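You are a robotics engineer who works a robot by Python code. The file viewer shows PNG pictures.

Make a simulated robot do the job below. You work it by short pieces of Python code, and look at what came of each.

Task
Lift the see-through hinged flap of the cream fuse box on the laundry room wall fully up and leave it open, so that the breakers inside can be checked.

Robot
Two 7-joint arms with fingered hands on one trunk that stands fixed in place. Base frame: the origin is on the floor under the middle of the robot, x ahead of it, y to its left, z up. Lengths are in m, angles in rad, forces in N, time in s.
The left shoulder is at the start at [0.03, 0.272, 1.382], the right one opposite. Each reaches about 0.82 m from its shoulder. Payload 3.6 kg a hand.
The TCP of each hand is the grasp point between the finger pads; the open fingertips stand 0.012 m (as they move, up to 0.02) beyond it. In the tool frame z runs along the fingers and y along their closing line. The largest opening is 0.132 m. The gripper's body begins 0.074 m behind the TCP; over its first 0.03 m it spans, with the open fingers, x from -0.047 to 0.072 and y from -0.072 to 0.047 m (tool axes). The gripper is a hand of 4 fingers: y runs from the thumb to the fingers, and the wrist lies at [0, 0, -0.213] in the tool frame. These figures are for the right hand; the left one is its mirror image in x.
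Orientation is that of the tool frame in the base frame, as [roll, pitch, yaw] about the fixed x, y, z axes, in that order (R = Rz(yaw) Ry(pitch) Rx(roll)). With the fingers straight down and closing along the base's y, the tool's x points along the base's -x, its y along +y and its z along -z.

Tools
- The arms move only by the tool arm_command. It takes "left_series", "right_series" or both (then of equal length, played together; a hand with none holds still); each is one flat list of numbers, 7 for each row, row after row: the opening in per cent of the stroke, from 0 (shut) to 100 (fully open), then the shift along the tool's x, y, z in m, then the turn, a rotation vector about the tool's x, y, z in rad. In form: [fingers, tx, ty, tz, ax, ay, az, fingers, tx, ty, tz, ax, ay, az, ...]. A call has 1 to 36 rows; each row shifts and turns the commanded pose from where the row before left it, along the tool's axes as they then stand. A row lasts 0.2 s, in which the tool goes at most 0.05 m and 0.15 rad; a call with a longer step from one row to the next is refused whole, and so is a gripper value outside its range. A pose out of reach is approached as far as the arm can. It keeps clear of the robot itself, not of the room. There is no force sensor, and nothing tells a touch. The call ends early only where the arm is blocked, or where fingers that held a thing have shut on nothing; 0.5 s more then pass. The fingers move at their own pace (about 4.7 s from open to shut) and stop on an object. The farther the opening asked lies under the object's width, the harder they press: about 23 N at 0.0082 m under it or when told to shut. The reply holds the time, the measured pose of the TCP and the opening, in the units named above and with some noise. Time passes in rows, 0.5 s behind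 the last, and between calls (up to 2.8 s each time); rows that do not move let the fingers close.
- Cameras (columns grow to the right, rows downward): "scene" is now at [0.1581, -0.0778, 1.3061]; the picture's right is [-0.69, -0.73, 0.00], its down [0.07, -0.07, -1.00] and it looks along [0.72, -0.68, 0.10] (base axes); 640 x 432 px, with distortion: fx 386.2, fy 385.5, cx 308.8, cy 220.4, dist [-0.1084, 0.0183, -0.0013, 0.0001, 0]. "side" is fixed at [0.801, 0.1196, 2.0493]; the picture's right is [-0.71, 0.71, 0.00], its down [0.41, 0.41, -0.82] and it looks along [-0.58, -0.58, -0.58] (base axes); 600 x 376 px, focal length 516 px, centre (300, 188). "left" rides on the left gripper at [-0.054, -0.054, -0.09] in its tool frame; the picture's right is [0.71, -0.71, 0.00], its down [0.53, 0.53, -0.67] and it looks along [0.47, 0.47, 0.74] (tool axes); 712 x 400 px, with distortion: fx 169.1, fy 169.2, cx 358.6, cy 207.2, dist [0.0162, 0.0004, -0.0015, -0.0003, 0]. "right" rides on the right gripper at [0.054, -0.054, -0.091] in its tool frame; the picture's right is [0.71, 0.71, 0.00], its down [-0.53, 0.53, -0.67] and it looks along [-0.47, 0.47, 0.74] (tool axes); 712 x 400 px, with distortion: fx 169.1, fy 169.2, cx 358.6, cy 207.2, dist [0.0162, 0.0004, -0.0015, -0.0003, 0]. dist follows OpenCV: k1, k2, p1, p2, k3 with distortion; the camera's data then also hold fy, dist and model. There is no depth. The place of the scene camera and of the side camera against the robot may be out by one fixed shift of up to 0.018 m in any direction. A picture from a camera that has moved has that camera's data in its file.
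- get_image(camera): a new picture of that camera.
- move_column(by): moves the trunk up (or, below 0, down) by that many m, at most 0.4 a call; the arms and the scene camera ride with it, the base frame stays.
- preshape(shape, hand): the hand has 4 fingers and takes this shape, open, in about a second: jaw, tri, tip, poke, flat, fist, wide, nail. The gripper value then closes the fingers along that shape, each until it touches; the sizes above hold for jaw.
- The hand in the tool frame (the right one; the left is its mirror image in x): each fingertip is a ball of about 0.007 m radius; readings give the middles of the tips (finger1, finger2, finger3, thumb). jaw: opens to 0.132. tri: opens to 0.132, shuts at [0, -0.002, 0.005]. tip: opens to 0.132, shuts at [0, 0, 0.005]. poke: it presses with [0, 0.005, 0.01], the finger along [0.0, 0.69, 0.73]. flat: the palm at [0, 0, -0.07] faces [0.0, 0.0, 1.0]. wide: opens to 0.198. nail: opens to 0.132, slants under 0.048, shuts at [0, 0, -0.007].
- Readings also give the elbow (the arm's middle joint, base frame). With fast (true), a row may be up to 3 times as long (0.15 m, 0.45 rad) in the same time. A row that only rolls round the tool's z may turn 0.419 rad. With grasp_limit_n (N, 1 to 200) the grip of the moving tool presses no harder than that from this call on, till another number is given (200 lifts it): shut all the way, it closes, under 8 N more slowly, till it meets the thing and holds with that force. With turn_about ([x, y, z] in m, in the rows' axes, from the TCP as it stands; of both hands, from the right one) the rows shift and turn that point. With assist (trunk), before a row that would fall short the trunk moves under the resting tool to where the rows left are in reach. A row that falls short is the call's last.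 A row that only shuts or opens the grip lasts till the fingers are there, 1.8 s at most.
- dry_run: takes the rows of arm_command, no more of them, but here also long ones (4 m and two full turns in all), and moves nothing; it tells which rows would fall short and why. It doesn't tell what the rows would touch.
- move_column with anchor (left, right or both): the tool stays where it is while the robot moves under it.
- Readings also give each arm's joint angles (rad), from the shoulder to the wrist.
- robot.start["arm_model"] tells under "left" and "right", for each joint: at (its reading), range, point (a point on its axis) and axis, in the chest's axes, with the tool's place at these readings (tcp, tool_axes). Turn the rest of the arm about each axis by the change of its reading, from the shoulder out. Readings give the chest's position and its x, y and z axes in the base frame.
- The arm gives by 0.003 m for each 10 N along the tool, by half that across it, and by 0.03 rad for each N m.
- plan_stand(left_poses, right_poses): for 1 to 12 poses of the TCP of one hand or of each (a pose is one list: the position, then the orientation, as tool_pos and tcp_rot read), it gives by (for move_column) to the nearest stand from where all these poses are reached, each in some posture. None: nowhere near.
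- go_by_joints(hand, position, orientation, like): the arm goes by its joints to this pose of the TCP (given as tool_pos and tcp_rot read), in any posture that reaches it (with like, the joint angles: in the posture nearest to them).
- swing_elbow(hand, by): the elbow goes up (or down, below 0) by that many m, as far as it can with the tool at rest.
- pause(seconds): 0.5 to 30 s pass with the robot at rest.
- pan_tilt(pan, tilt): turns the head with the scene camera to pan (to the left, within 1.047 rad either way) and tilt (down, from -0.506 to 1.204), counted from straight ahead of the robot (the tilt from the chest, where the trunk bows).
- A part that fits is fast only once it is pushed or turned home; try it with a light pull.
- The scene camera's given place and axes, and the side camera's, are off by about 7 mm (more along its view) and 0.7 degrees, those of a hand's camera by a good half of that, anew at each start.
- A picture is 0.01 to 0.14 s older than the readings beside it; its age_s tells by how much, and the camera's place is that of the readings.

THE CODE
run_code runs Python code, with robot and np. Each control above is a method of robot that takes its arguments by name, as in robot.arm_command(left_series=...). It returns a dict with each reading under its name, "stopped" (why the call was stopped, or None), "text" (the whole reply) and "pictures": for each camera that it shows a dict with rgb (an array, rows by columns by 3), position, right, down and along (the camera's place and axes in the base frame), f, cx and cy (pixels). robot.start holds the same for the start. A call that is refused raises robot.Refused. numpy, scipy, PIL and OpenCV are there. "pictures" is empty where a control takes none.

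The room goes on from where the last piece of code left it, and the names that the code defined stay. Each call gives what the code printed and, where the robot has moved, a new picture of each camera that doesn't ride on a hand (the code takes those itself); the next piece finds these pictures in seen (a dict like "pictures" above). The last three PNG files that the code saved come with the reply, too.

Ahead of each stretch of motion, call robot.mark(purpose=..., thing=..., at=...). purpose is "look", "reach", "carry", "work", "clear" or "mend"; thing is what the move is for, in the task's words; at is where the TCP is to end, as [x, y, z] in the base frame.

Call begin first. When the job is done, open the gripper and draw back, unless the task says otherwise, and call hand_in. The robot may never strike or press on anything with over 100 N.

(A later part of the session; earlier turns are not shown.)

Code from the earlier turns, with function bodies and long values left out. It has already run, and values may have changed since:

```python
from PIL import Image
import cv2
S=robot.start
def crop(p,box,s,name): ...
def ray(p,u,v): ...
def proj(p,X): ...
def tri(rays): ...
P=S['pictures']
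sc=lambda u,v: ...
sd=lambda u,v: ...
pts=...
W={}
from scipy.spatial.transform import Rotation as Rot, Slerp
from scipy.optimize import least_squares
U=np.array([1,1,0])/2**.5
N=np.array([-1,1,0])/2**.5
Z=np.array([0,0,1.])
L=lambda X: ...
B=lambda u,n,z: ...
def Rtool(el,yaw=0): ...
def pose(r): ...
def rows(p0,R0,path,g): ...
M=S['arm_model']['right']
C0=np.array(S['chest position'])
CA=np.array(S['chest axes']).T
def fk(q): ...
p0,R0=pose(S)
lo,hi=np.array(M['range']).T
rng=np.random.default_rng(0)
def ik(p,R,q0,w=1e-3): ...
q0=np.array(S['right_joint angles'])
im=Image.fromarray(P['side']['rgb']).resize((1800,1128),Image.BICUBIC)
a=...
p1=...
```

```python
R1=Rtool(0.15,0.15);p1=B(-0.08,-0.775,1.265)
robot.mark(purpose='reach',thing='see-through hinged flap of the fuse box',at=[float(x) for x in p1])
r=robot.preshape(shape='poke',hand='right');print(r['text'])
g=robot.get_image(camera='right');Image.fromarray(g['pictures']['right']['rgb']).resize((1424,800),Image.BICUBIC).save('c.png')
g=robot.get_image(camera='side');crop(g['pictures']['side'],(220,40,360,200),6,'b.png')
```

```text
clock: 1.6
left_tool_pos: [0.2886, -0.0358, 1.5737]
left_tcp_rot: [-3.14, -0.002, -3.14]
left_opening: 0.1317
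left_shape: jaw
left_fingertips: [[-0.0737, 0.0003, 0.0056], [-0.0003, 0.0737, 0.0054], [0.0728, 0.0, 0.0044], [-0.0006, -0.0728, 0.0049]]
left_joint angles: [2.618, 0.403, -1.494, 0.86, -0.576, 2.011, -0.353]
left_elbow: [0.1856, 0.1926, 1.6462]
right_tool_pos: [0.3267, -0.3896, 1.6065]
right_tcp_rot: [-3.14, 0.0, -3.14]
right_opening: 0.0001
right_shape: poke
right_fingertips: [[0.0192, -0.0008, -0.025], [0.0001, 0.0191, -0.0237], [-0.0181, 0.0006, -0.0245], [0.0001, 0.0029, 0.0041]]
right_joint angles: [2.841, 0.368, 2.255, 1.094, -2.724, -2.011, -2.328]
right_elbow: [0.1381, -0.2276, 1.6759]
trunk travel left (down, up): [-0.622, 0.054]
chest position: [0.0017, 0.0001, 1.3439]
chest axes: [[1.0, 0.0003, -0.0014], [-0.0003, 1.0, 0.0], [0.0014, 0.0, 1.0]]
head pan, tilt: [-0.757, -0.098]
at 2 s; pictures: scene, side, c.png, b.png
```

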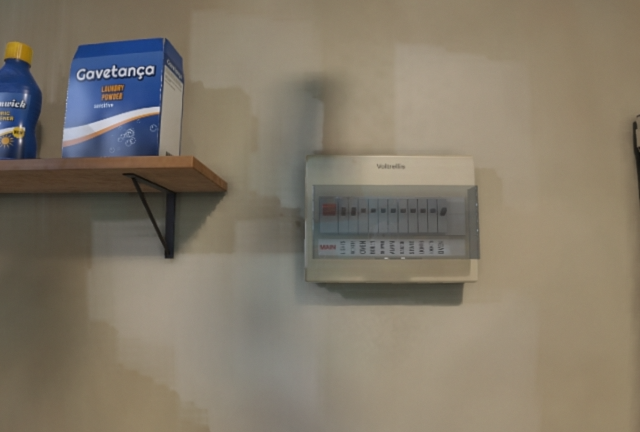

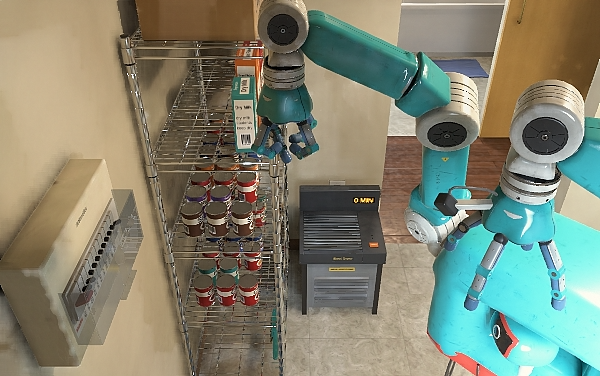

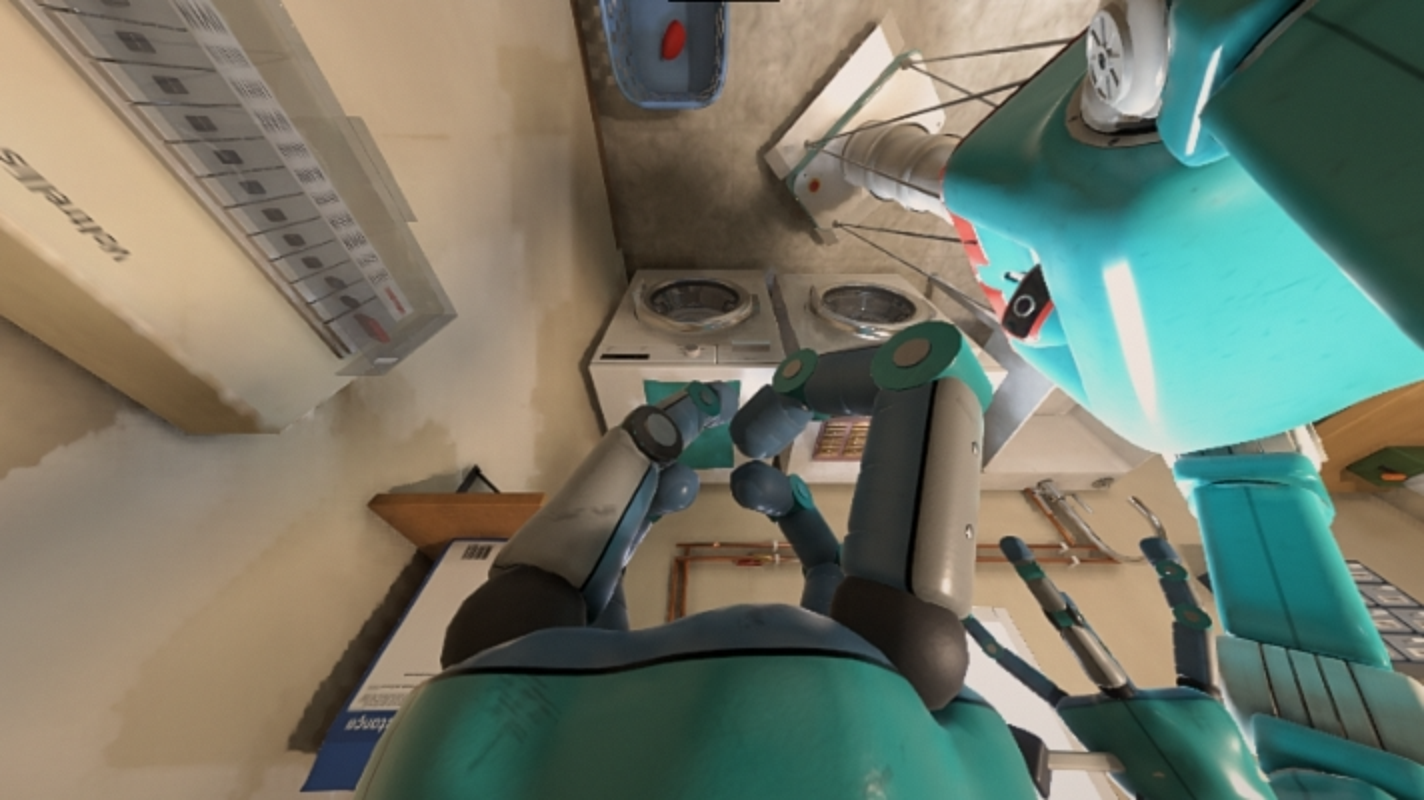

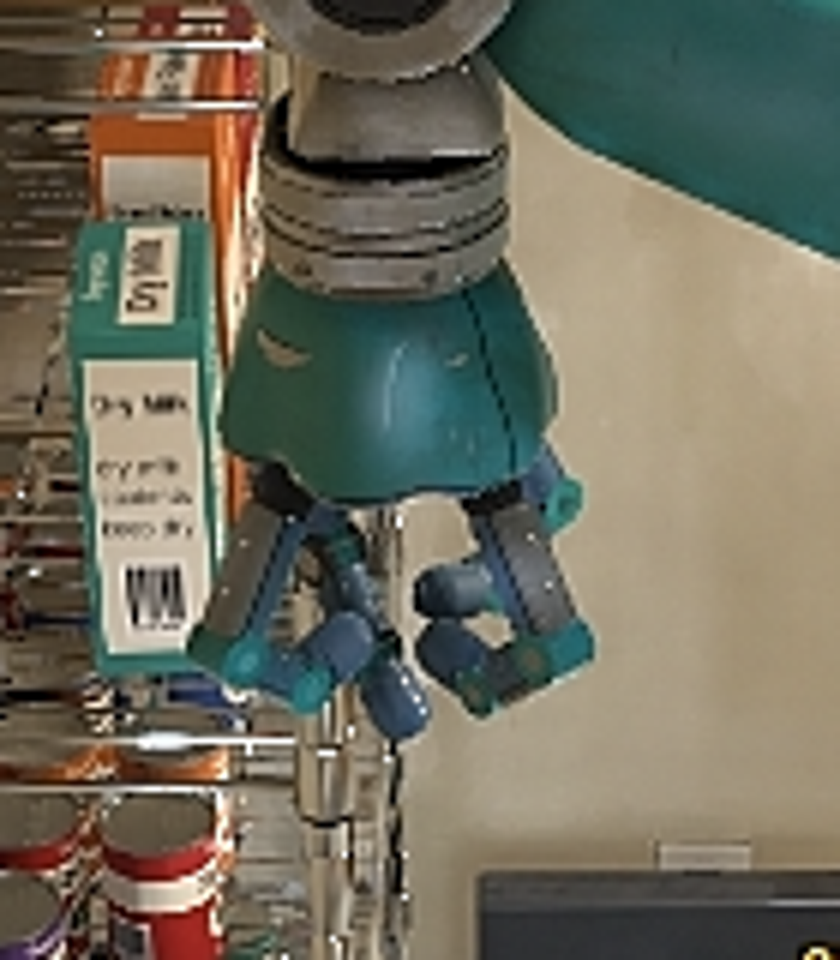

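```python
g=robot.get_image(camera='right');H0=g['pictures']['right']
p0,R0=pose(r)
def onplane_tool(u,v,ax,val):
    o,d=ray(H0,u/2,v/2);o=R0.T@(o-p0);d=R0.T@d
    return o+d*(val-o[ax])/d[ax]
print('f1 dip',onplane_tool(792,372,1,-0.007),'pip',onplane_tool(910,352,1,-0.008),'tip',onplane_tool(757,432,1,0))
print('th pip',onplane_tool(655,435,0,0.008),'dip',onplane_tool(706,398,0,0.007))
for el0,el1,yaw in ((0.6,0.6,0),(0.6,0.4,0),(0.6,0.2,0),(0.5,0.3,0),(0.7,0.3,0)):
    u=-0.14
    R1=Rtool(el0,yaw);p1=B(u,-0.80,1.255)
    sl=Slerp([0,1],Rot.from_matrix([R0,R1]))
    path=[(p0+(p1-p0)*s,sl(s).as_matrix()) for s in np.linspace(0,1,23)[1:]]
    path+=[(B(u,-0.845,1.29),R1)]
    for th in np.radians(np.arange(0,171,17)):
        el=np.interp(th,[0,0.4,1.57,3],[el0,el0,el1,0])
        path.append((B(u,-0.825+0.12*np.sin(th)-0.01*np.cos(th),1.425-0.12*np.cos(th)-0.01*np.sin(th)),Rtool(el,yaw)))
    print(el0,el1,yaw,robot.dry_run(right_series=rows(p0,R0,path,0))['text'])
    q=q0.copy()
    for i,(p,R) in enumerate(path):
        q,e=ik(p,R,q)
        if i in(11,14,17,21,24,27,30): print(i,q,round(e,4),fk(q)[2][3])
```

```text
f1 dip [ 0.032  -0.007  -0.0213] pip [ 0.0545 -0.008  -0.0393] tip [ 0.0143  0.     -0.0248]
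th pip [ 0.008  -0.0278 -0.0409] dip [ 0.007  -0.0128 -0.0147]
0.6 0.6 0 right hand would fall short: row 31 (row 31: the arm would meet the robot's body; short by 0.012 m and 0.035 rad; another posture of the arm reaches the last pose; with assist the robot looks for a place from which the rows are in reach)
right fingertips at the last pose, as now bent (base frame): [[0.457, -0.63, 1.543], [0.444, -0.643, 1.562], [0.431, -0.656, 1.543], [0.464, -0.663, 1.547]]
11 [ 2.4108  0.5061  2.0085  2.2038 -1.0448 -1.6638 -3.002 ] 0.0 [ 0.2441 -0.2941  1.6107]
14 [ 2.1617  0.6266  2.2824  2.2068 -0.5164 -1.8582 -3.002 ] 0.0 [ 0.288  -0.3459  1.5492]
17 [ 1.875   0.6219  2.5656  2.0423  0.0696 -1.9327 -2.7968] 0.0 [ 0.3252 -0.3644  1.4646]
21 [ 1.4788  0.3342  2.5656  1.5976  0.9618 -1.5536 -2.4637] 0.0 [ 0.3487 -0.3179  1.3198]
24 [ 1.5966  0.3316  2.5018  1.711   0.8905 -1.5194 -2.4189] 0.0 [ 0.3529 -0.3068  1.3582]
27 [ 1.805   0.2172  2.4729  2.1364  0.8448 -1.628  -2.2611] 0.0 [ 0.3498 -0.2527  1.4145]
30 [ 2.1598  0.1662  2.2206  2.2972  0.3302 -1.3358 -2.2332] 0.0 [ 0.3073 -0.2084  1.5212]
0.6 0.4 0 right hand would fall short: row 30 (row 30: the arm would meet the robot's body; short by 0.01 m and 0.017 rad; another posture of the arm reaches the last pose; with assist the robot looks for a place from which the rows are in reach)
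right fingertips at the last pose, as now bent (base frame): [[0.457, -0.63, 1.543], [0.445, -0.644, 1.562], [0.431, -0.656, 1.543], [0.465, -0.664, 1.547]]
11 [ 2.4108  0.5061  2.0085  2.2038 -1.0448 -1.6638 -3.002 ] 0.0 [ 0.2441 -0.2941  1.6107]
14 [ 2.1617  0.6266  2.2824  2.2068 -0.5164 -1.8582 -3.002 ] 0.0 [ 0.288  -0.3459  1.5492]
17 [ 1.875   0.6219  2.5656  2.0423  0.0696 -1.9327 -2.7968] 0.0 [ 0.3252 -0.3644  1.4646]
21 [ 1.4788  0.3342  2.5656  1.5976  0.9618 -1.5536 -2.4637] 0.0 [ 0.3487 -0.3179  1.3198]
24 [ 1.5966  0.3316  2.5018  1.711   0.8905 -1.5194 -2.4189] 0.0 [ 0.3529 -0.3068  1.3582]
27 [ 1.8766  0.2023  2.4471  2.2188  0.6951 -1.5506 -2.2454] 0.0 [ 0.3448 -0.2418  1.436 ]
30 [ 2.2477  0.1596  2.1887  2.3162  0.1512 -1.2229 -2.2241] 0.0 [ 0.2908 -0.1996  1.5447]
0.6 0.2 0 right hand would fall short: row 30 (row 30: the arm would meet the robot's body; short by 0.033 m and 0.052 rad; another posture of the arm reaches the last pose; with assist the robot looks for a place from which the rows are in reach)
right fingertips at the last pose, as now bent (base frame): [[0.457, -0.63, 1.543], [0.445, -0.644, 1.562], [0.431, -0.656, 1.543], [0.464, -0.663, 1.546]]
11 [ 2.4108  0.5061  2.0085  2.2038 -1.0448 -1.6638 -3.002 ] 0.0 [ 0.2441 -0.2941  1.6107]
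14 [ 2.1617  0.6266  2.2824  2.2068 -0.5164 -1.8582 -3.002 ] 0.0 [ 0.288  -0.3459  1.5492]
17 [ 1.875   0.6219  2.5656  2.0423  0.0696 -1.9327 -2.7968] 0.0 [ 0.3252 -0.3644  1.4646]
21 [ 1.4788  0.3342  2.5656  1.5976  0.9618 -1.5536 -2.4637] 0.0 [ 0.3487 -0.3179  1.3198]
24 [ 1.5966  0.3316  2.5018  1.711   0.8905 -1.5194 -2.4189] 0.0 [ 0.3529 -0.3068  1.3582]
27 [ 1.9552  0.1943  2.4143  2.2834  0.5287 -1.4651 -2.2359] 0.0 [ 0.3374 -0.2325  1.4601]
30 [ 2.3432  0.1627  2.1649  2.3126 -0.0318 -1.0917 -2.2114] 0.0 [ 0.2707 -0.1934  1.5693]
0.5 0.3 0 right hand would fall short: row 30 (row 30: the arm would meet the robot's body; short by 0.023 m and 0.035 rad; another posture of the arm reaches the last pose; with assist the robot looks for a place from which the rows are in reach)
right fingertips at the last pose, as now bent (base frame): [[0.457, -0.63, 1.543], [0.445, -0.644, 1.562], [0.431, -0.656, 1.543], [0.464, -0.664, 1.546]]
11 [ 2.5528  0.5374  2.0596  2.1991 -1.1336 -1.4618 -3.002 ] 0.0 [ 0.2089 -0.2947  1.6383]
14 [ 2.2403  0.6258  2.2719  2.2263 -0.583  -1.7382 -3.002 ] 0.0 [ 0.2748 -0.3397  1.569 ]
17 [ 1.9654  0.6581  2.5656  2.0888 -0.042  -1.8469 -2.855 ] 0.0 [ 0.3137 -0.3669  1.4921]
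21 [ 1.5378  0.3286  2.5656  1.6871  0.8695 -1.5022 -2.4339] 0.0 [ 0.3515 -0.3105  1.3378]
24 [ 1.6555  0.3268  2.498   1.7899  0.7905 -1.4671 -2.3946] 0.0 [ 0.3533 -0.2997  1.3765]
27 [ 1.9406  0.2033  2.4298  2.2684  0.5697 -1.4939 -2.2469] 0.0 [ 0.339  -0.2363  1.4561]
30 [ 2.3023  0.1655  2.182   2.317   0.0613 -1.1603 -2.2301] 0.0 [ 0.2797 -0.1971  1.5593]
0.7 0.3 0 right hand would fall short: row 30 (row 30: the arm would meet the robot's body; short by 0.022 m and 0.052 rad; another posture of the arm reaches the last pose; with assist the robot looks for a place from which the rows are in reach)
right fingertips at the last pose, as now bent (base frame): [[0.457, -0.63, 1.543], [0.445, -0.643, 1.562], [0.431, -0.655, 1.543], [0.465, -0.663, 1.546]]
11 [ 2.2956  0.494   1.9758  2.2017 -0.9602 -1.8265 -3.002 ] 0.0 [ 0.2692 -0.2987  1.5851]
14 [ 2.0902  0.631   2.2968  2.1795 -0.4503 -1.9641 -3.002 ] 0.0 [ 0.2982 -0.3528  1.5304]
17 [ 1.7942  0.5945  2.5656  1.987   0.1802 -2.0009 -2.7482] 0.0 [ 0.3328 -0.3639  1.4393]
21 [ 1.4215  0.3474  2.5656  1.4968  1.043  -1.6066 -2.5005] 0.0 [ 0.3446 -0.3274  1.3032]
24 [ 1.5407  0.3441  2.5057  1.6213  0.9795 -1.573  -2.4504] 0.0 [ 0.3512 -0.3159  1.3415]
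27 [ 1.8935  0.1963  2.4366  2.2374  0.6554 -1.527  -2.2388] 0.0 [ 0.3433 -0.2386  1.4409]
30 [ 2.2912  0.1574  2.1725  2.3174  0.0594 -1.1594 -2.2136] 0.0 [ 0.2818 -0.1957  1.5559]
at 2 s; pictures: scene, side
```

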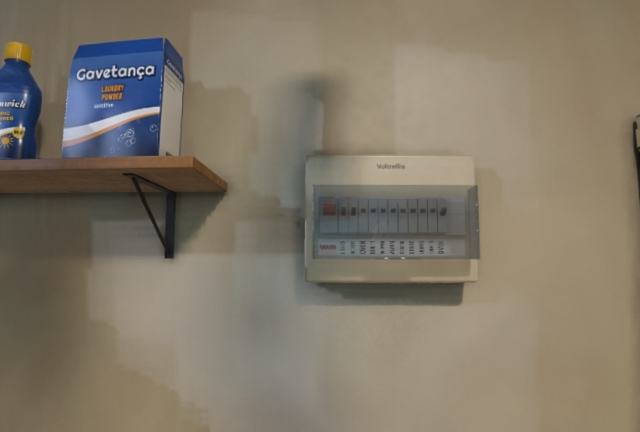

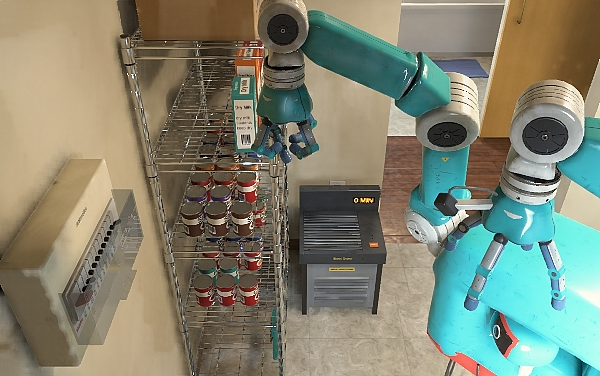

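```python
q0=np.array(r['right_joint angles'])
u=-0.14
p1=B(u,-0.76,1.215);R1=Rtool(0.55)
def boxdist(l):
    d=np.maximum(np.maximum(np.array([-0.235,-0.95,1.26])-l,l-np.array([0.085,-0.81,1.50])),0);return np.linalg.norm(d)
res=[]
for i in range(60):
    like=np.r_[rng.uniform(-0.3,1.0),rng.uniform(-0.2,0.8),rng.uniform(0,1.5),1.8,rng.uniform(lo[4:],hi[4:])]
    q1,e=ik(p1,R1,like)
    if e>1e-3: continue
    tr=[fk(q0+(q1-q0)*s) for s in np.linspace(0,1,31)]
    pts_=np.array([t[0] for t in tr])
    dev=max(np.linalg.norm(np.cross(a-p0,(p1-p0)/np.linalg.norm(p1-p0))) for a in pts_)
    ln=np.linalg.norm(np.diff(pts_,axis=0),axis=1).sum()
    rot=sum(np.linalg.norm(Rot.from_matrix(tr[i][1].T@tr[i+1][1]).as_rotvec()) for i in range(30))
    res.append((ln,dev,min(boxdist(L(a)) for a in pts_),rot,q1,tr[-1][2][3]))
for x in sorted(res,key=lambda x:x[0]): print(np.array(x[:4]),x[4].round(2),x[5].round(2))
```

```text
[0.6414 0.1153 0.     3.9467] [ 0.74 -0.18  1.58  1.73 -1.46  0.73  0.94] [ 0.23 -0.23  1.11]
[0.6425 0.1114 0.     4.0719] [ 0.52 -0.15  1.27  1.73 -1.21  0.5   0.85] [ 0.18 -0.25  1.08]
[0.6438 0.1128 0.     4.0796] [ 0.49 -0.14  1.24  1.73 -1.18  0.48  0.83] [ 0.18 -0.25  1.07]
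[0.6447 0.1137 0.     4.0835] [ 0.48 -0.14  1.22  1.73 -1.16  0.47  0.81] [ 0.17 -0.25  1.07]
[0.6475 0.1164 0.     4.0901] [ 0.44 -0.13  1.17  1.73 -1.09  0.43  0.77] [ 0.17 -0.26  1.07]
[0.6506 0.1193 0.     4.0904] [ 0.41 -0.11  1.12  1.72 -1.02  0.4   0.73] [ 0.16 -0.26  1.06]
[0.651  0.1196 0.     4.09  ] [ 0.41 -0.11  1.12  1.72 -1.02  0.4   0.72] [ 0.16 -0.27  1.06]
[0.655  0.123  0.     4.0821] [ 0.38 -0.09  1.07  1.72 -0.93  0.36  0.66] [ 0.15 -0.27  1.06]
[0.6617 0.1284 0.     4.0545] [ 0.33 -0.07  1.01  1.72 -0.79  0.32  0.56] [ 0.14 -0.28  1.05]
[0.672  0.1366 0.     3.9854] [ 0.28 -0.03  0.93  1.72 -0.57  0.28  0.38] [ 0.13 -0.29  1.05]
[0.6772 0.1411 0.     3.9424] [ 0.26 -0.01  0.9   1.72 -0.46  0.27  0.29] [ 0.12 -0.3   1.05]
[0.6856 0.149  0.     3.8686] [ 0.23  0.01  0.85  1.72 -0.27  0.25  0.12] [ 0.11 -0.3   1.05]
[0.6867 0.15   0.     3.8592] [ 0.22  0.01  0.84  1.72 -0.24  0.25  0.1 ] [ 0.11 -0.31  1.05]
[0.688  0.1992 0.0403 6.1246] [ 0.15  0.09  0.73  1.71 -2.86 -0.25  2.79] [ 0.09 -0.33  1.04]
[0.6899 0.1532 0.     3.8315] [ 0.21  0.02  0.83  1.72 -0.17  0.25  0.04] [ 0.11 -0.31  1.05]
[0.6983 0.1621 0.     3.7634] [ 0.19  0.05  0.79  1.72  0.01  0.24 -0.11] [ 0.1  -0.32  1.04]
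[0.706  0.1703 0.     3.712 ] [ 0.17  0.07  0.75  1.71  0.16  0.25 -0.24] [ 0.1  -0.32  1.04]
[0.708  0.1725 0.     3.7006] [ 0.16  0.08  0.75  1.71  0.2   0.25 -0.28] [ 0.1  -0.32  1.04]
[0.708  0.1725 0.     3.7004] [ 0.16  0.08  0.75  1.71  0.2   0.25 -0.28] [ 0.1  -0.32  1.04]
[0.7118 0.1766 0.     3.6807] [ 0.15  0.09  0.73  1.71  0.27  0.25 -0.34] [ 0.09 -0.33  1.04]
[0.7121 0.1769 0.     3.6794] [ 0.15  0.09  0.73  1.71  0.27  0.25 -0.34] [ 0.09 -0.33  1.04]
[0.7173 0.1824 0.     3.6579] [ 0.14  0.1   0.71  1.71  0.36  0.26 -0.42] [ 0.09 -0.33  1.04]
[0.7194 0.2127 0.0369 6.0092] [ 0.09  0.17  0.62  1.71 -2.42 -0.31  2.43] [ 0.07 -0.35  1.04]
[0.7281 0.1936 0.     3.6305] [ 0.12  0.13  0.67  1.71  0.52  0.27 -0.55] [ 0.08 -0.34  1.04]
[0.7286 0.194  0.     3.6296] [ 0.12  0.13  0.67  1.71  0.53  0.27 -0.56] [ 0.08 -0.34  1.04]
[0.7395 0.2038 0.     3.6221] [ 0.1   0.16  0.64  1.71  0.65  0.29 -0.66] [ 0.08 -0.35  1.04]
[0.7439 0.2073 0.     3.6229] [ 0.09  0.17  0.62  1.71  0.7   0.3  -0.69] [ 0.08 -0.35  1.04]
[0.7536 0.2259 0.0347 5.9916] [ 0.04  0.26  0.52  1.71 -2.14 -0.39  2.22] [ 0.06 -0.38  1.05]
[0.764  0.221  0.     3.6446] [ 0.07  0.21  0.57  1.71  0.85  0.34 -0.82] [ 0.07 -0.36  1.05]
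[0.7768 0.2283 0.     3.6675] [ 0.05  0.23  0.55  1.71  0.93  0.36 -0.87] [ 0.06 -0.37  1.05]
[0.794  0.2369 0.     3.7041] [ 0.04  0.26  0.51  1.71  1.01  0.39 -0.93] [ 0.06 -0.38  1.05]
[0.8082 0.2841 0.     3.0305] [ 0.38 -0.1   1.08  1.72  2.19 -0.37 -2.46] [ 0.15 -0.27  1.06]
[0.8104 0.2847 0.     3.1364] [ 0.32 -0.06  1.    1.72  2.38 -0.32 -2.6 ] [ 0.14 -0.28  1.05]
[0.8186 0.2499 0.034  6.1043] [-0.03  0.42  0.35  1.7  -1.83 -0.57  2.05] [ 0.04 -0.42  1.06]
[0.8234 0.2516 0.0341 6.1163] [-0.04  0.43  0.33  1.7  -1.82 -0.58  2.05] [ 0.04 -0.42  1.07]
[0.8262 0.2513 0.     3.7827] [ 0.01  0.31  0.46  1.71  1.13  0.45 -1.  ] [ 0.05 -0.39  1.05]
[0.8303 0.2529 0.     3.7932] [ 0.01  0.32  0.45  1.71  1.14  0.46 -1.01] [ 0.05 -0.39  1.05]
[0.8378 0.256  0.     3.8127] [ 0.    0.33  0.44  1.71  1.16  0.47 -1.02] [ 0.05 -0.4   1.05]
[0.843  0.3044 0.     2.8538] [ 0.69 -0.18  1.5   1.73  1.73 -0.68 -2.21] [ 0.22 -0.23  1.1 ]
[0.8542 0.2622 0.     3.8561] [-0.01  0.36  0.41  1.7   1.21  0.5  -1.04] [ 0.04 -0.4   1.06]
[0.8735 0.2684 0.0349 6.2545] [-0.07  0.56  0.21  1.7  -1.67 -0.72  2.01] [ 0.03 -0.45  1.08]
[0.8787 0.2709 0.     3.9223] [-0.02  0.39  0.38  1.7   1.26  0.54 -1.07] [ 0.04 -0.41  1.06]
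[0.8892 0.2733 0.0351 6.3012] [-0.08  0.6   0.18  1.7  -1.63 -0.77  2.  ] [ 0.02 -0.46  1.09]
[0.8909 0.2738 0.0352 6.3063] [-0.08  0.61  0.17  1.7  -1.63 -0.77  2.  ] [ 0.02 -0.47  1.09]
[0.984  0.2986 0.0374 6.591 ] [-0.09  0.86 -0.07  1.7  -1.41 -1.05  2.02] [ 0.02 -0.52  1.14]
[1.0496 0.312  0.0398 6.7799] [-0.05  1.06 -0.28  1.7  -1.26 -1.25  2.07] [ 0.04 -0.55  1.18]
[1.242  0.3627 0.     4.9244] [-0.1   0.84 -0.05  1.7   1.71  1.02 -1.13] [ 0.02 -0.51  1.14]
at 2 s; pictures: none, as the robot has not moved
```

```python
def trial(u,el0,el1,y0,y1,hinge,elend=0.0):
    R1=Rtool(el0,y0);p1=B(u,-0.80,1.255)
    sl=Slerp([0,1],Rot.from_matrix([R0,R1]))
    path=[(p0+(p1-p0)*s,sl(s).as_matrix()) for s in np.linspace(0,1,16)[1:]]
    path+=[(B(u,-0.84,1.29),R1)]
    hn=-0.825 if hinge=='f' else -0.87
    a=-0.835-hn
    for th in np.radians(np.arange(0,171 if hinge=='f' else 141,10)):
        el=np.interp(th,[0,0.4,1.57,3],[el0,el0,el1,elend]);yaw=np.interp(th,[0,0.4,1.57],[y0,y0,y1])
        path.append((B(u,hn+0.12*np.sin(th)+a*np.cos(th),1.425-0.12*np.cos(th)+a*np.sin(th)),Rtool(el,yaw)))
    return robot.dry_run(right_series=rows(p0,R0,path,0))['text'].split('\n')[0][:150]
for u in(-0.075,-0.14):
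  for a in ((0.45,0.45,0,0.2),(0.45,0.45,0,0.35),(0.45,0.3,0.15,0.3),(0.45,0.3,0.2,0.2),(0.45,0.3,0,0)):
    for h in 'fb': print(u,a,h,trial(u,*a,h))
```

```text
-0.075 (0.45, 0.45, 0, 0.2) f every row is in reach
-0.075 (0.45, 0.45, 0, 0.2) b every row is in reach
-0.075 (0.45, 0.45, 0, 0.35) f right hand would fall short: row 28 (row 28: the arm would meet the robot's body; short by 0.021 m and 0.052 rad; another posture of the arm reaches t
-0.075 (0.45, 0.45, 0, 0.35) b every row is in reach
-0.075 (0.45, 0.3, 0.15, 0.3) f right hand would fall short: row 26 (row 26: the arm would meet the robot's body; short by 0.01 m and 0.017 rad; another posture of the arm reaches th
-0.075 (0.45, 0.3, 0.15, 0.3) b every row is in reach
-0.075 (0.45, 0.3, 0.2, 0.2) f right hand would fall short: row 26 (row 26: the arm would meet the robot's body; short by 0.02 m and 0.017 rad; another posture of the arm reaches th
-0.075 (0.45, 0.3, 0.2, 0.2) b every row is in reach
-0.075 (0.45, 0.3, 0, 0) f right hand would fall short: row 23, 24, 25, 26, 27, 28, 29, 30, 31, 32 (row 23: the arm would meet the robot's body; short by 0.018 m and 0.017 rad; 
-0.075 (0.45, 0.3, 0, 0) b right hand would fall short: row 23 (row 23: the arm would meet the robot's body; short by 0.011 m and 0.017 rad; another posture of the arm reaches t
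-0.14 (0.45, 0.45, 0, 0.2) f every row is in reach
-0.14 (0.45, 0.45, 0, 0.2) b every row is in reach
-0.14 (0.45, 0.45, 0, 0.35) f every row is in reach
-0.14 (0.45, 0.45, 0, 0.35) b every row is in reach
-0.14 (0.45, 0.3, 0.15, 0.3) f every row is in reach
-0.14 (0.45, 0.3, 0.15, 0.3) b every row is in reach
-0.14 (0.45, 0.3, 0.2, 0.2) f every row is in reach
-0.14 (0.45, 0.3, 0.2, 0.2) b every row is in reach
-0.14 (0.45, 0.3, 0, 0) f every row is in reach
-0.14 (0.45, 0.3, 0, 0) b every row is in reach
at 2 s; pictures: scene, side
```

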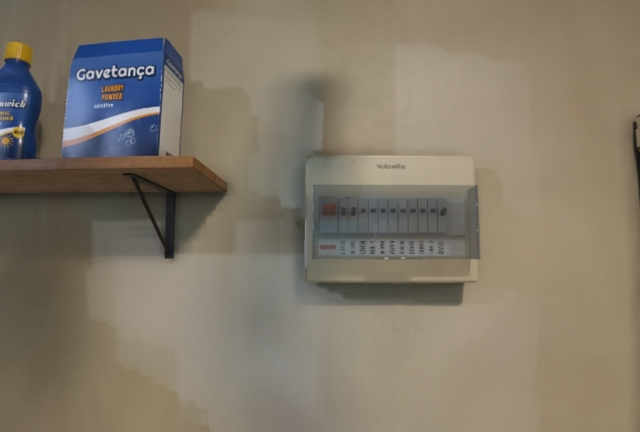

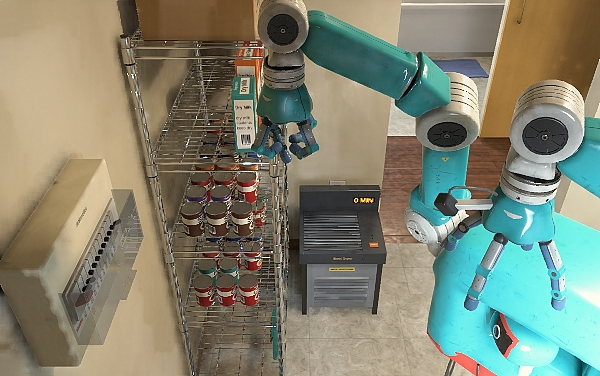

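```python
def ease(n,k=3):
    v=np.minimum(1,np.minimum(np.arange(1,n+1),np.arange(n,0,-1))/(k+0.0));return np.cumsum(v)/v.sum()
u=-0.14;R1=Rtool(0.5);p1=B(u,-0.795,1.255)
sl=Slerp([0,1],Rot.from_matrix([R0,R1]))
path=[(p0+(p1-p0)*s,sl(min(s,1)).as_matrix()) for s in ease(23)]
ser=rows(p0,R0,path,0)
t=robot.dry_run(right_series=ser)['text'];print(t)
def look(r):
    pics={c:robot.get_image(camera=c)['pictures'][c] for c in('right','side','scene')}
    Image.fromarray(pics['right']['rgb']).resize((1424,800),Image.BICUBIC).save('c.png')
    crop(pics['side'],(0,76,300,376),4,'b.png')
    p,R=pose(r);print('tcp',L(p),'thumb',L(p+R@np.array(r['right_fingertips'][3])),r['right_fingertips'],r['right_joint angles'],r['right_elbow'],r['stopped'])
    return pics
if t.startswith('every'):
    robot.mark(purpose='reach',thing='see-through hinged flap of the fuse box',at=[float(x) for x in p1])
    r=robot.arm_command(right_series=ser);print(r['text']);cp,cR=p1,R1
    V1=look(r);r1=r
```

```text
every row is in reach
right fingertips at the last pose, as now bent (base frame): [[0.46, -0.633, 1.245], [0.441, -0.64, 1.262], [0.434, -0.658, 1.245], [0.464, -0.663, 1.261]]
clock: 7.3
left_tool_pos: [0.2889, -0.0358, 1.5736]
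left_tcp_rot: [-3.14, -0.002, -3.14]
left_opening: 0.1317
left_shape: jaw
left_fingertips: [[-0.0737, 0.0003, 0.0056], [-0.0003, 0.0737, 0.0054], [0.0728, 0.0, 0.0044], [-0.0006, -0.0728, 0.0049]]
left_joint angles: [2.618, 0.401, -1.494, 0.853, -0.576, 2.016, -0.354]
left_elbow: [0.1868, 0.1935, 1.6435]
right_tool_pos: [0.4629, -0.6593, 1.2576]
right_tcp_rot: [1.072, -0.002, 0.785]
right_opening: 0.0001
right_shape: poke
right_fingertips: [[0.019, 0.0003, -0.026], [-0.0001, 0.0199, -0.0271], [-0.0182, -0.0001, -0.0273], [-0.0002, -0.0009, 0.0063]]
right_joint angles: [1.548, 0.307, 2.553, 1.721, 0.88, -1.499, -2.41]
right_elbow: [0.3519, -0.3041, 1.339]
right joints allow a turn about the tool's z of: [5.411, -0.873]
trunk travel left (down, up): [-0.622, 0.054]
chest position: [0.0026, -0.0001, 1.3433]
chest axes: [[1.0, 0.0002, -0.0016], [-0.0002, 1.0, 0.0], [0.0016, 0.0, 1.0]]
head pan, tilt: [-0.757, -0.098]
tcp [-0.1389 -0.7935  1.2576] thumb [-0.1391 -0.7995  1.2598] [[0.019, 0.0003, -0.026], [-0.0001, 0.0199, -0.0271], [-0.0182, -0.0001, -0.0273], [-0.0002, -0.0009, 0.0063]] [1.548, 0.307, 2.553, 1.721, 0.88, -1.499, -2.41] [0.3519, -0.3041, 1.339] None
at 7 s; pictures: scene, side, c.png, b.png
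```

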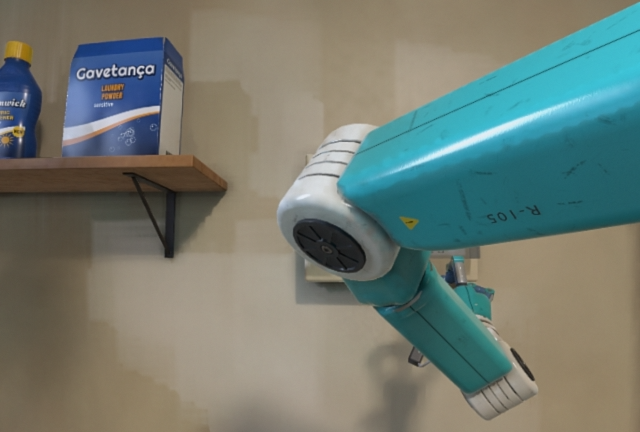

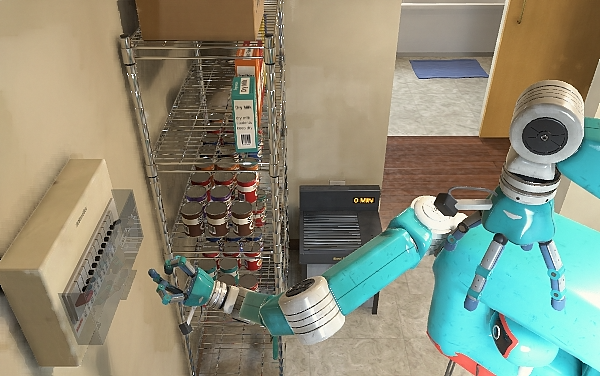

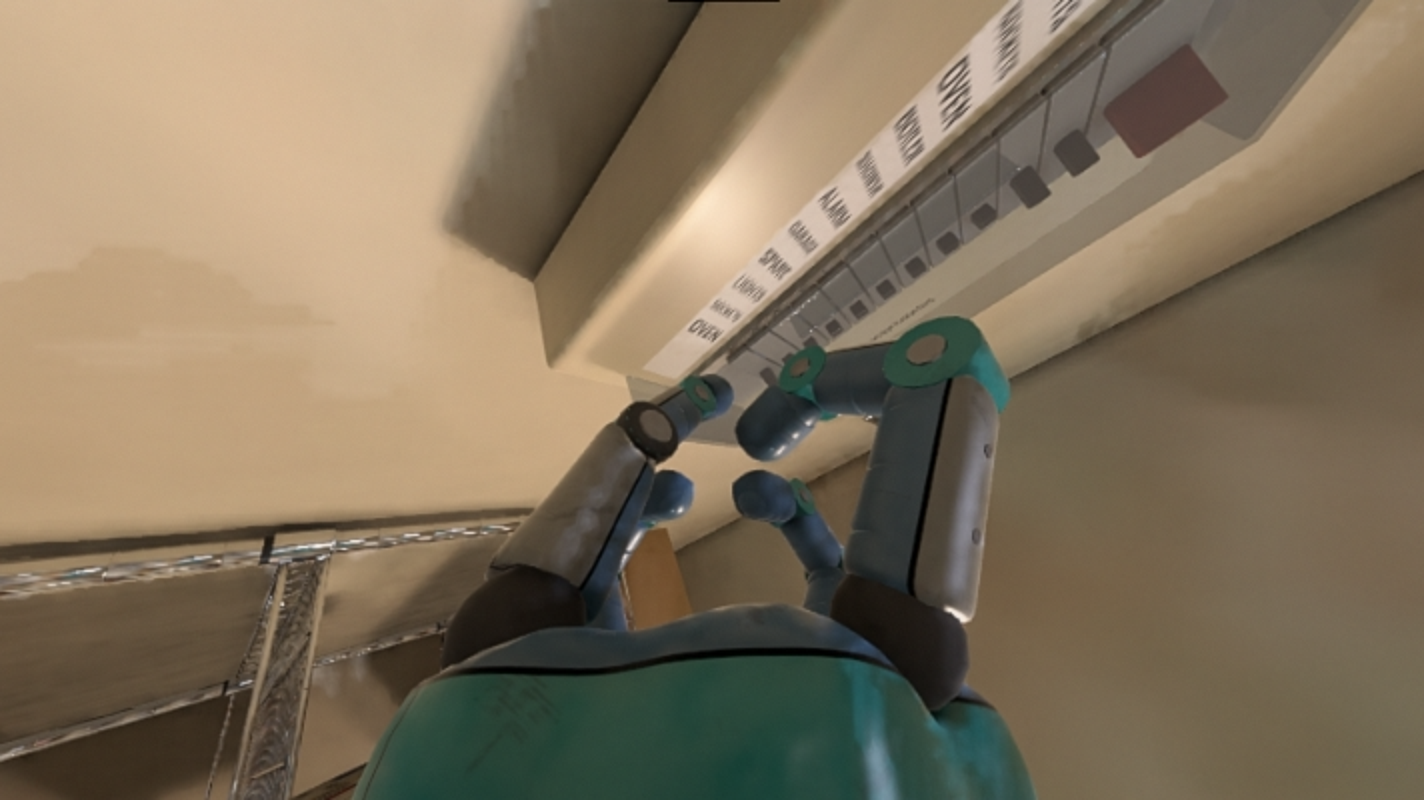

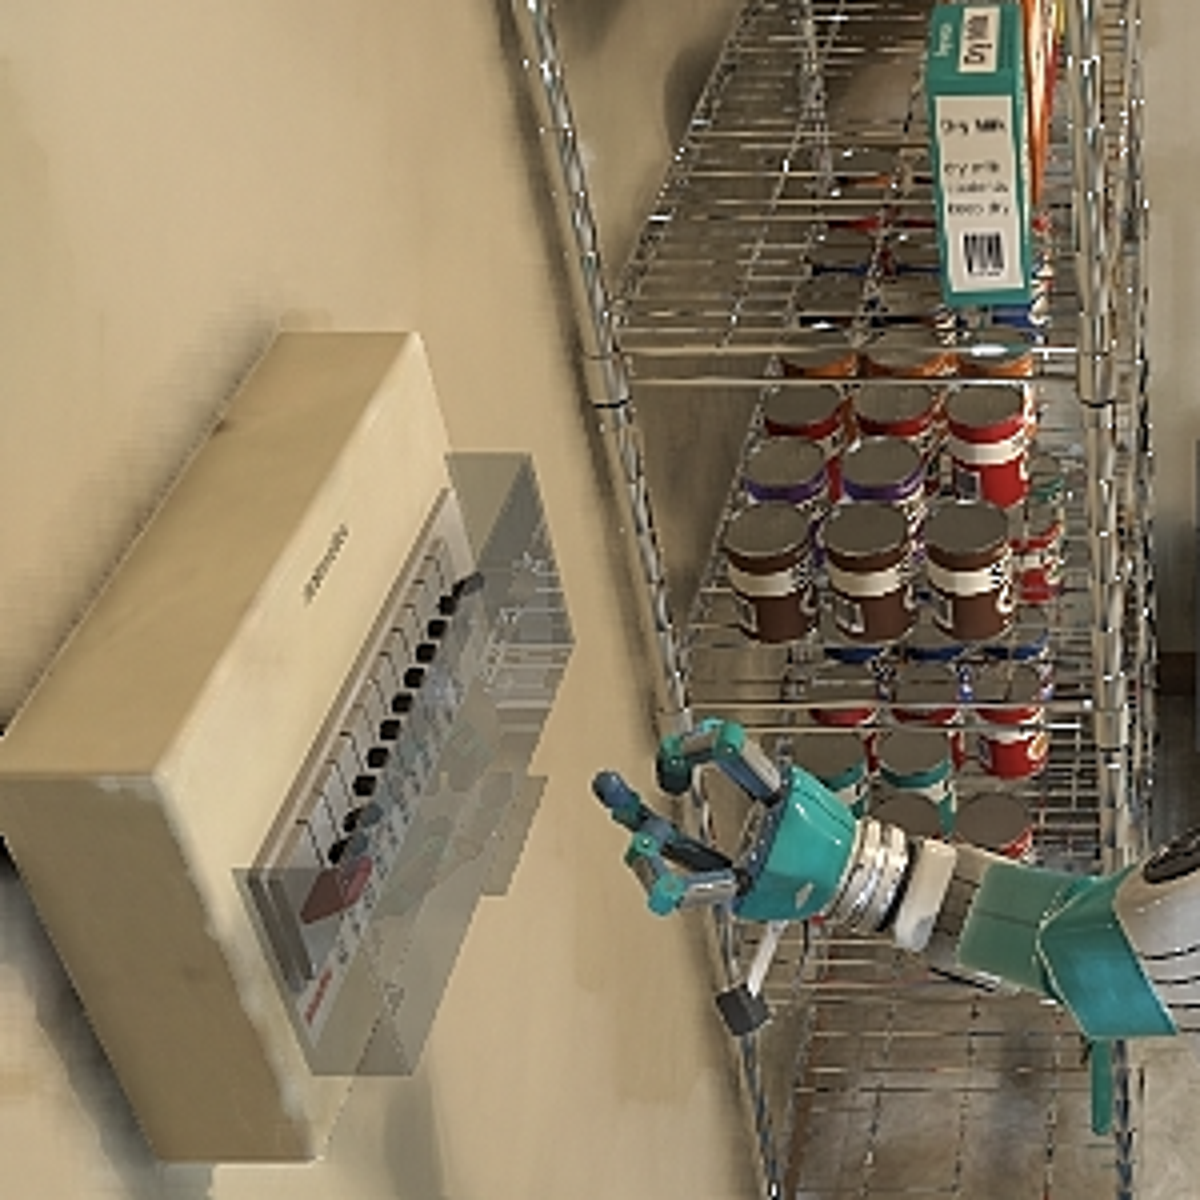

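```python
def avg(cam,n=6):
    ps=[robot.get_image(camera=cam)['pictures'][cam] for i in range(n)]
    p=dict(ps[-1]);p['rgb']=np.mean([q['rgb'] for q in ps],0).astype(np.uint8)
    for k in('position','right','down','along'):p[k]=np.mean([q[k] for q in ps],0)
    return p
H1=avg('right');S1=avg('side')
crop(H1,(290,130,470,260),7,'a.png');crop(H1,(430,0,712,140),5,'b.png');crop(S1,(110,240,220,340),10,'c.png')
```

```text
at 7 s; pictures: a.png, b.png, c.png
```

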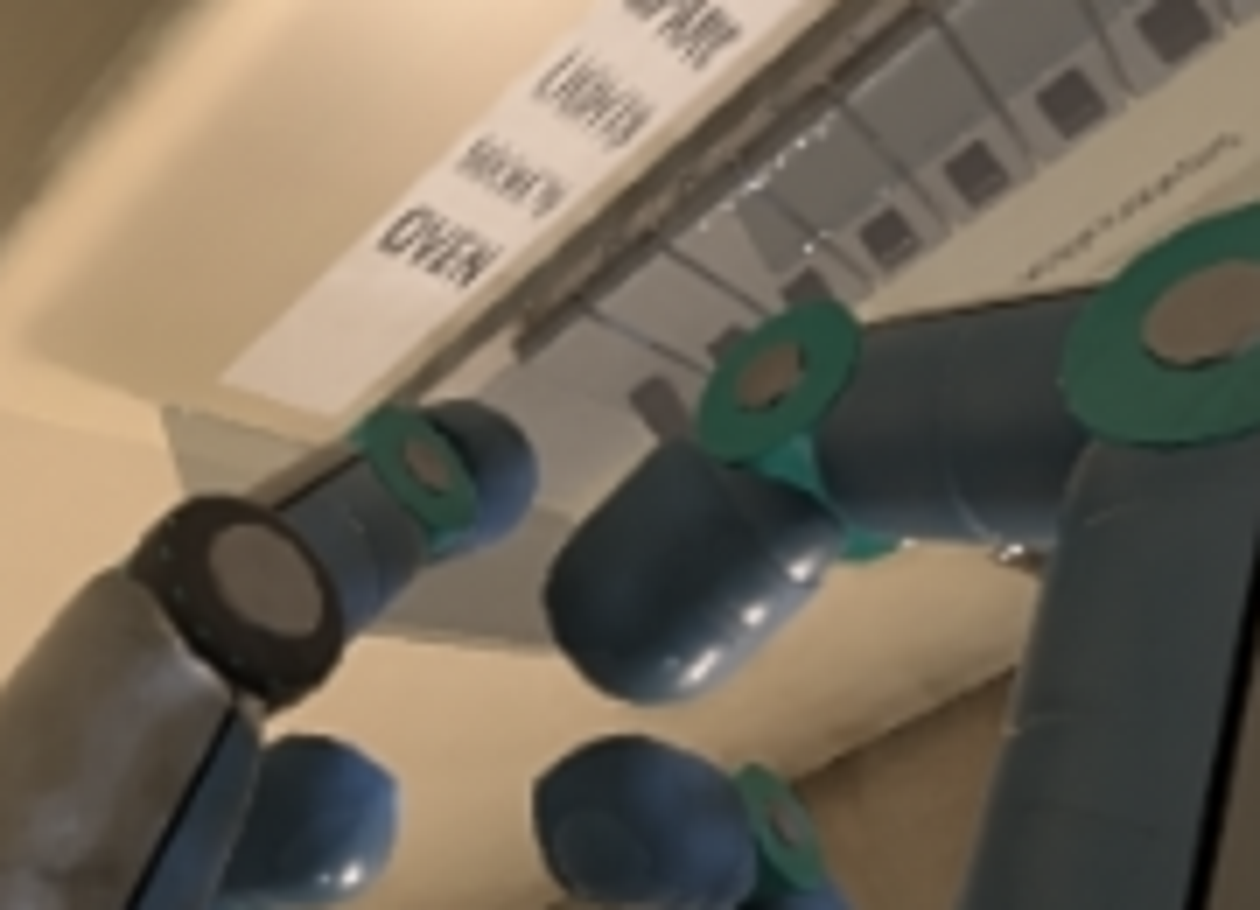

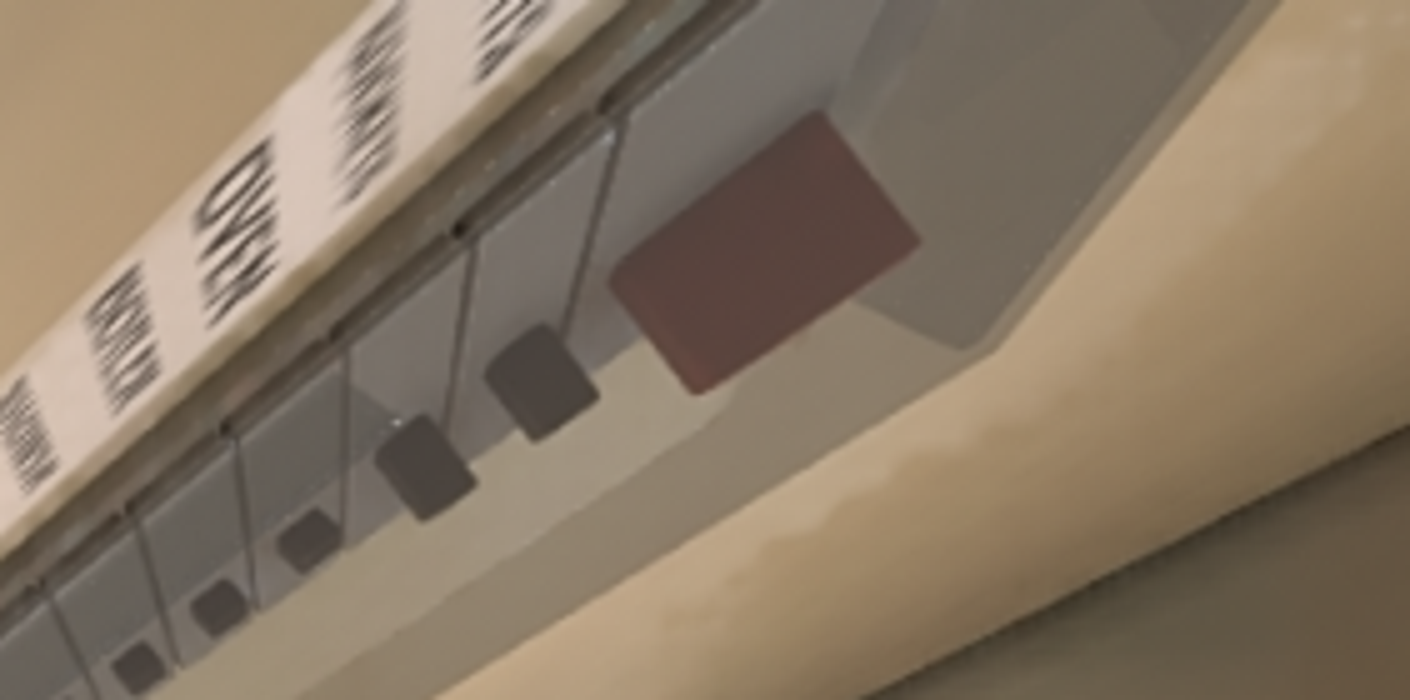

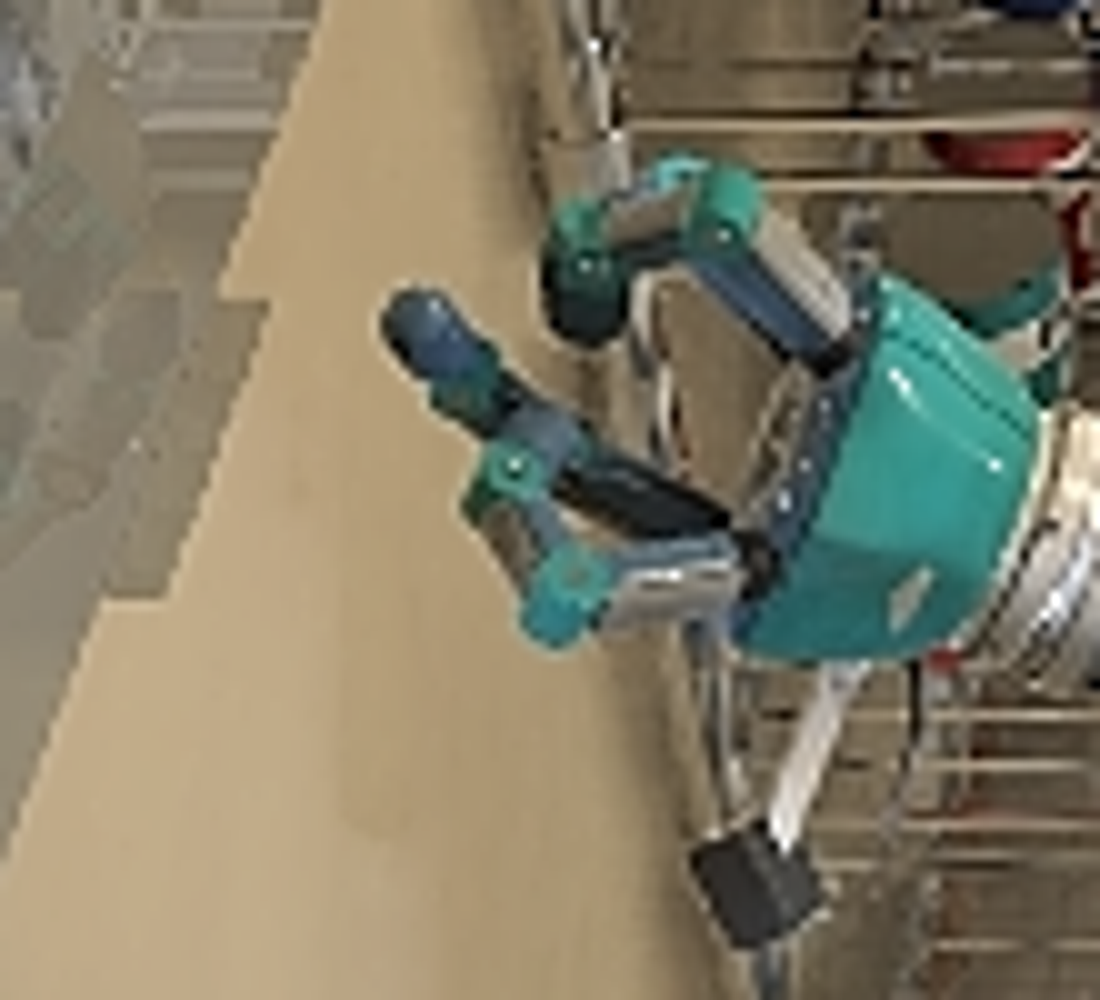

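```python
def px(o,s): return lambda u,v:np.array([o[0]+(u+.5)/s-.5,o[1]+(v+.5)/s-.5])
def adj(p,e):
    q=dict(p);A=np.stack([p['right'],p['down'],p['along']],1)
    q['position']=p['position']+A@e[:3];A=A@Rot.from_rotvec(e[3:]).as_matrix()
    q['right'],q['down'],q['along']=A.T;return q
def model(m):
    uc,nf,zb,yaw,w,h,d,tw,td=m
    Rz=Rot.from_rotvec([0,0,yaw]).as_matrix();O=B(uc,nf,zb)
    f=lambda a,b,c:O+Rz@B(a,b,c)
    return {'fTR':f(-w,0,h),'fBR':f(-w,0,0),'fTL':f(w,0,h),'fBL':f(w,0,0),'bTR':f(-w,-d,h),'bTL':f(w,-d,h),'bBR':f(-w,-d,0),'bBL':f(w,-d,0),'tabR':f(-tw,td,.0015),'tabL':f(tw,td,.0015)}
a7=px((290,130),7);b5=px((430,0),5);h2=px((0,0),2);h4=px((0,0),4);s3=px((0,0),3);s10=px((110,240),10)
obs=[(0,P['scene'],k,sc(*pts[k][0])) for k in('fTR','fBR','fTL','fBL','bTR','tabR','tabL')]
obs+=[(1,P['side'],k,sd(*pts[k][1])) for k in('fTR','fBR','fBL','bTR','tabR','tabL')]+[(1,P['side'],'bTL',sd(291,767)),(1,P['side'],'bBL',sd(390,1023))]
obs+=[(2,H0,'tabR',h4(722,232)),(2,H0,'tabL',h4(835,442)),(2,H0,'fBL',h2(457,316)),(2,H0,'bTL',h4(672,747))]
obs+=[(2,H1,'bBR',a7(160,402)),(2,H1,'tabR',a7(775,273)),(2,H1,'tabL',b5(398,420)),(2,H1,'fTL',b5(992,353))]
def tips(r,h='right'):
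    return np.array(r[h+'_tool_pos'])+np.array(r[h+'_fingertips'])@Rot.from_euler('xyz',r[h+'_tcp_rot']).as_matrix().T
obs+=[(1,S1,tips(r1)[3],s10(417,322)),(1,S1,tips(S)[2],s3(753,527)),(1,S1,tips(S)[1],s3(959,528)),(1,S1,tips(S,'left')[0],s3(1412,914)),(1,S1,tips(S,'left')[1],s3(1676,913))]
obs+=[(2,H1,tips(r1)[3],a7(470,470)),(2,H1,tips(r1)[1],a7(615,815))]
def resid(x):
    m=model(x[:9]);E=x[9:].reshape(3,6);o=[]
    for c,p,k,uv in obs:
        o+=list((proj(adj(p,E[c]),m[k] if isinstance(k,str) else k)[0]-uv)/(0.7 if isinstance(k,str) else (1 if c==1 else 2.5)))
    return np.r_[o,(E/np.array([[.01]*3+[.01]*3,[.01]*3+[.01]*3,[.003]*3+[.006]*3])).ravel()]
s=least_squares(resid,np.r_[-0.076,-0.829,1.305,0,0.144,0.128,0.044,0.04,0.013,np.zeros(18)])
X=s.x;print(X[:9]);print(np.sqrt(np.diag(np.linalg.inv(s.jac.T@s.jac)))[:9]);E=X[9:].reshape(3,6);print(E);print(s.fun.round(1))
```

```text
[-0.0695 -0.8284  1.2938  0.0012  0.1435  0.1283  0.044   0.0397  0.012 ]
[0.0008 0.0013 0.0009 0.0035 0.0006 0.0007 0.0009 0.0003 0.0007]
[[-0.0032  0.0065 -0.0028 -0.0075 -0.0051 -0.0033]
 [-0.0015  0.0125  0.007  -0.002   0.0001  0.0026]
 [ 0.0021 -0.0005  0.0011  0.0001  0.0015 -0.0011]]
[-0.3  0.1 -0.2 -0.  -0.8 -0.1  0.   0.2  0.2  0.4  0.5 -0.3  0.5 -0.2
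  0.   0.3  0.1  0.1  0.2  0.2 -0.   0.1  0.1 -0.5 -0.3 -0.7 -0.2 -0.1
  0.2  0.3 -0.1  0.1 -0.1 -0.1  1.2 -0.7 -0.2  0.3 -0.1  0.3 -0.  -0.4
  0.3  0.1 -0.4 -0.2  0.1 -0.1  0.3  0.4 -0.7  0.4  0.4 -0.  -0.1 -0.
 -0.7 -0.1  0.3  0.7 -0.3  0.7 -0.3 -0.8 -0.5 -0.3 -0.1  1.2  0.7 -0.2
  0.   0.3  0.7 -0.2  0.4  0.   0.3 -0.2]
at 7 s; pictures: none, as the robot has not moved
```

```python
cp,cR=pose(r1)
TH=np.array([0,-0.0009,0.0063])
def tp(u,n,z,el=0.5,yaw=0):
    R=Rtool(el,yaw);return B(u,n,z)-R@TH,R
u=-0.148
hook=[tp(-0.141,-0.809,1.263),tp(-0.144,-0.823,1.268),tp(-0.147,-0.835,1.274),tp(u,-0.842,1.282),tp(u,-0.844,1.291),tp(u,-0.843,1.299)]
pull=[tp(u,-0.839,1.3005),tp(u,-0.834,1.3015),tp(u,-0.828,1.303),tp(u,-0.821,1.305),tp(u,-0.814,1.3075),tp(u,-0.808,1.310)]
for hn in(-0.83,-0.872):
  for el1,y1 in((0.3,0),(0.4,0.2)):
    path=hook+pull
    for th in np.radians(np.arange(20,171 if hn>-0.85 else 141,7.5)):
        a=-0.839-hn
        path.append(tp(u,hn+0.12*np.sin(th)+a*np.cos(th),1.422-0.12*np.cos(th)+a*np.sin(th),np.interp(th,[0.4,1.57,3],[0.5,el1,0]),np.interp(th,[0.4,1.57],[0,y1])))
    print(hn,el1,y1,robot.dry_run(right_series=rows(cp,cR,path,0))['text'].split('\n')[0])
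def go(path,purpose,thing='see-through hinged flap of the fuse box'):
    global cp,cR
    robot.mark(purpose=purpose,thing=thing,at=[float(x) for x in path[-1][0]])
    r=robot.arm_command(right_series=rows(cp,cR,path,0));cp,cR=path[-1]
    p,R=pose(r);print('err',L(p-cp),Rot.from_matrix(cR.T@R).as_rotvec(),'thumb',r['right_fingertips'][3],r['stopped'])
    return r
r=go(hook,'reach')
if r['stopped'] is None and np.linalg.norm(np.array(r['right_fingertips'][3])-TH)<0.003 and np.linalg.norm(pose(r)[0]-cp)<0.003:
    r=go(pull,'work')
V2=look(r);r2=r
```

```text
-0.83 0.3 0 every row is in reach
-0.83 0.4 0.2 every row is in reach
-0.872 0.3 0 every row is in reach
-0.872 0.4 0.2 every row is in reach
err [-0.002  -0.0022  0.    ] [ 0.0022 -0.      0.0034] thumb [-0.0002, -0.0009, 0.0063] None
err [-0.002   0.     -0.0006] [ 0.0022 -0.      0.0034] thumb [0.0006, 0.0002, 0.0051] None
tcp [-0.15   -0.802   1.3072] thumb [-0.1494 -0.8064  1.3098] [[0.019, 0.0003, -0.026], [-0.0001, 0.0199, -0.0271], [-0.0182, -0.0001, -0.0273], [0.0006, 0.0002, 0.0051]] [1.407, 0.106, 2.157, 1.796, 0.981, -1.18, -2.129] [0.3439, -0.2632, 1.2891] None
at 11 s; pictures: scene, side, c.png, b.png
```

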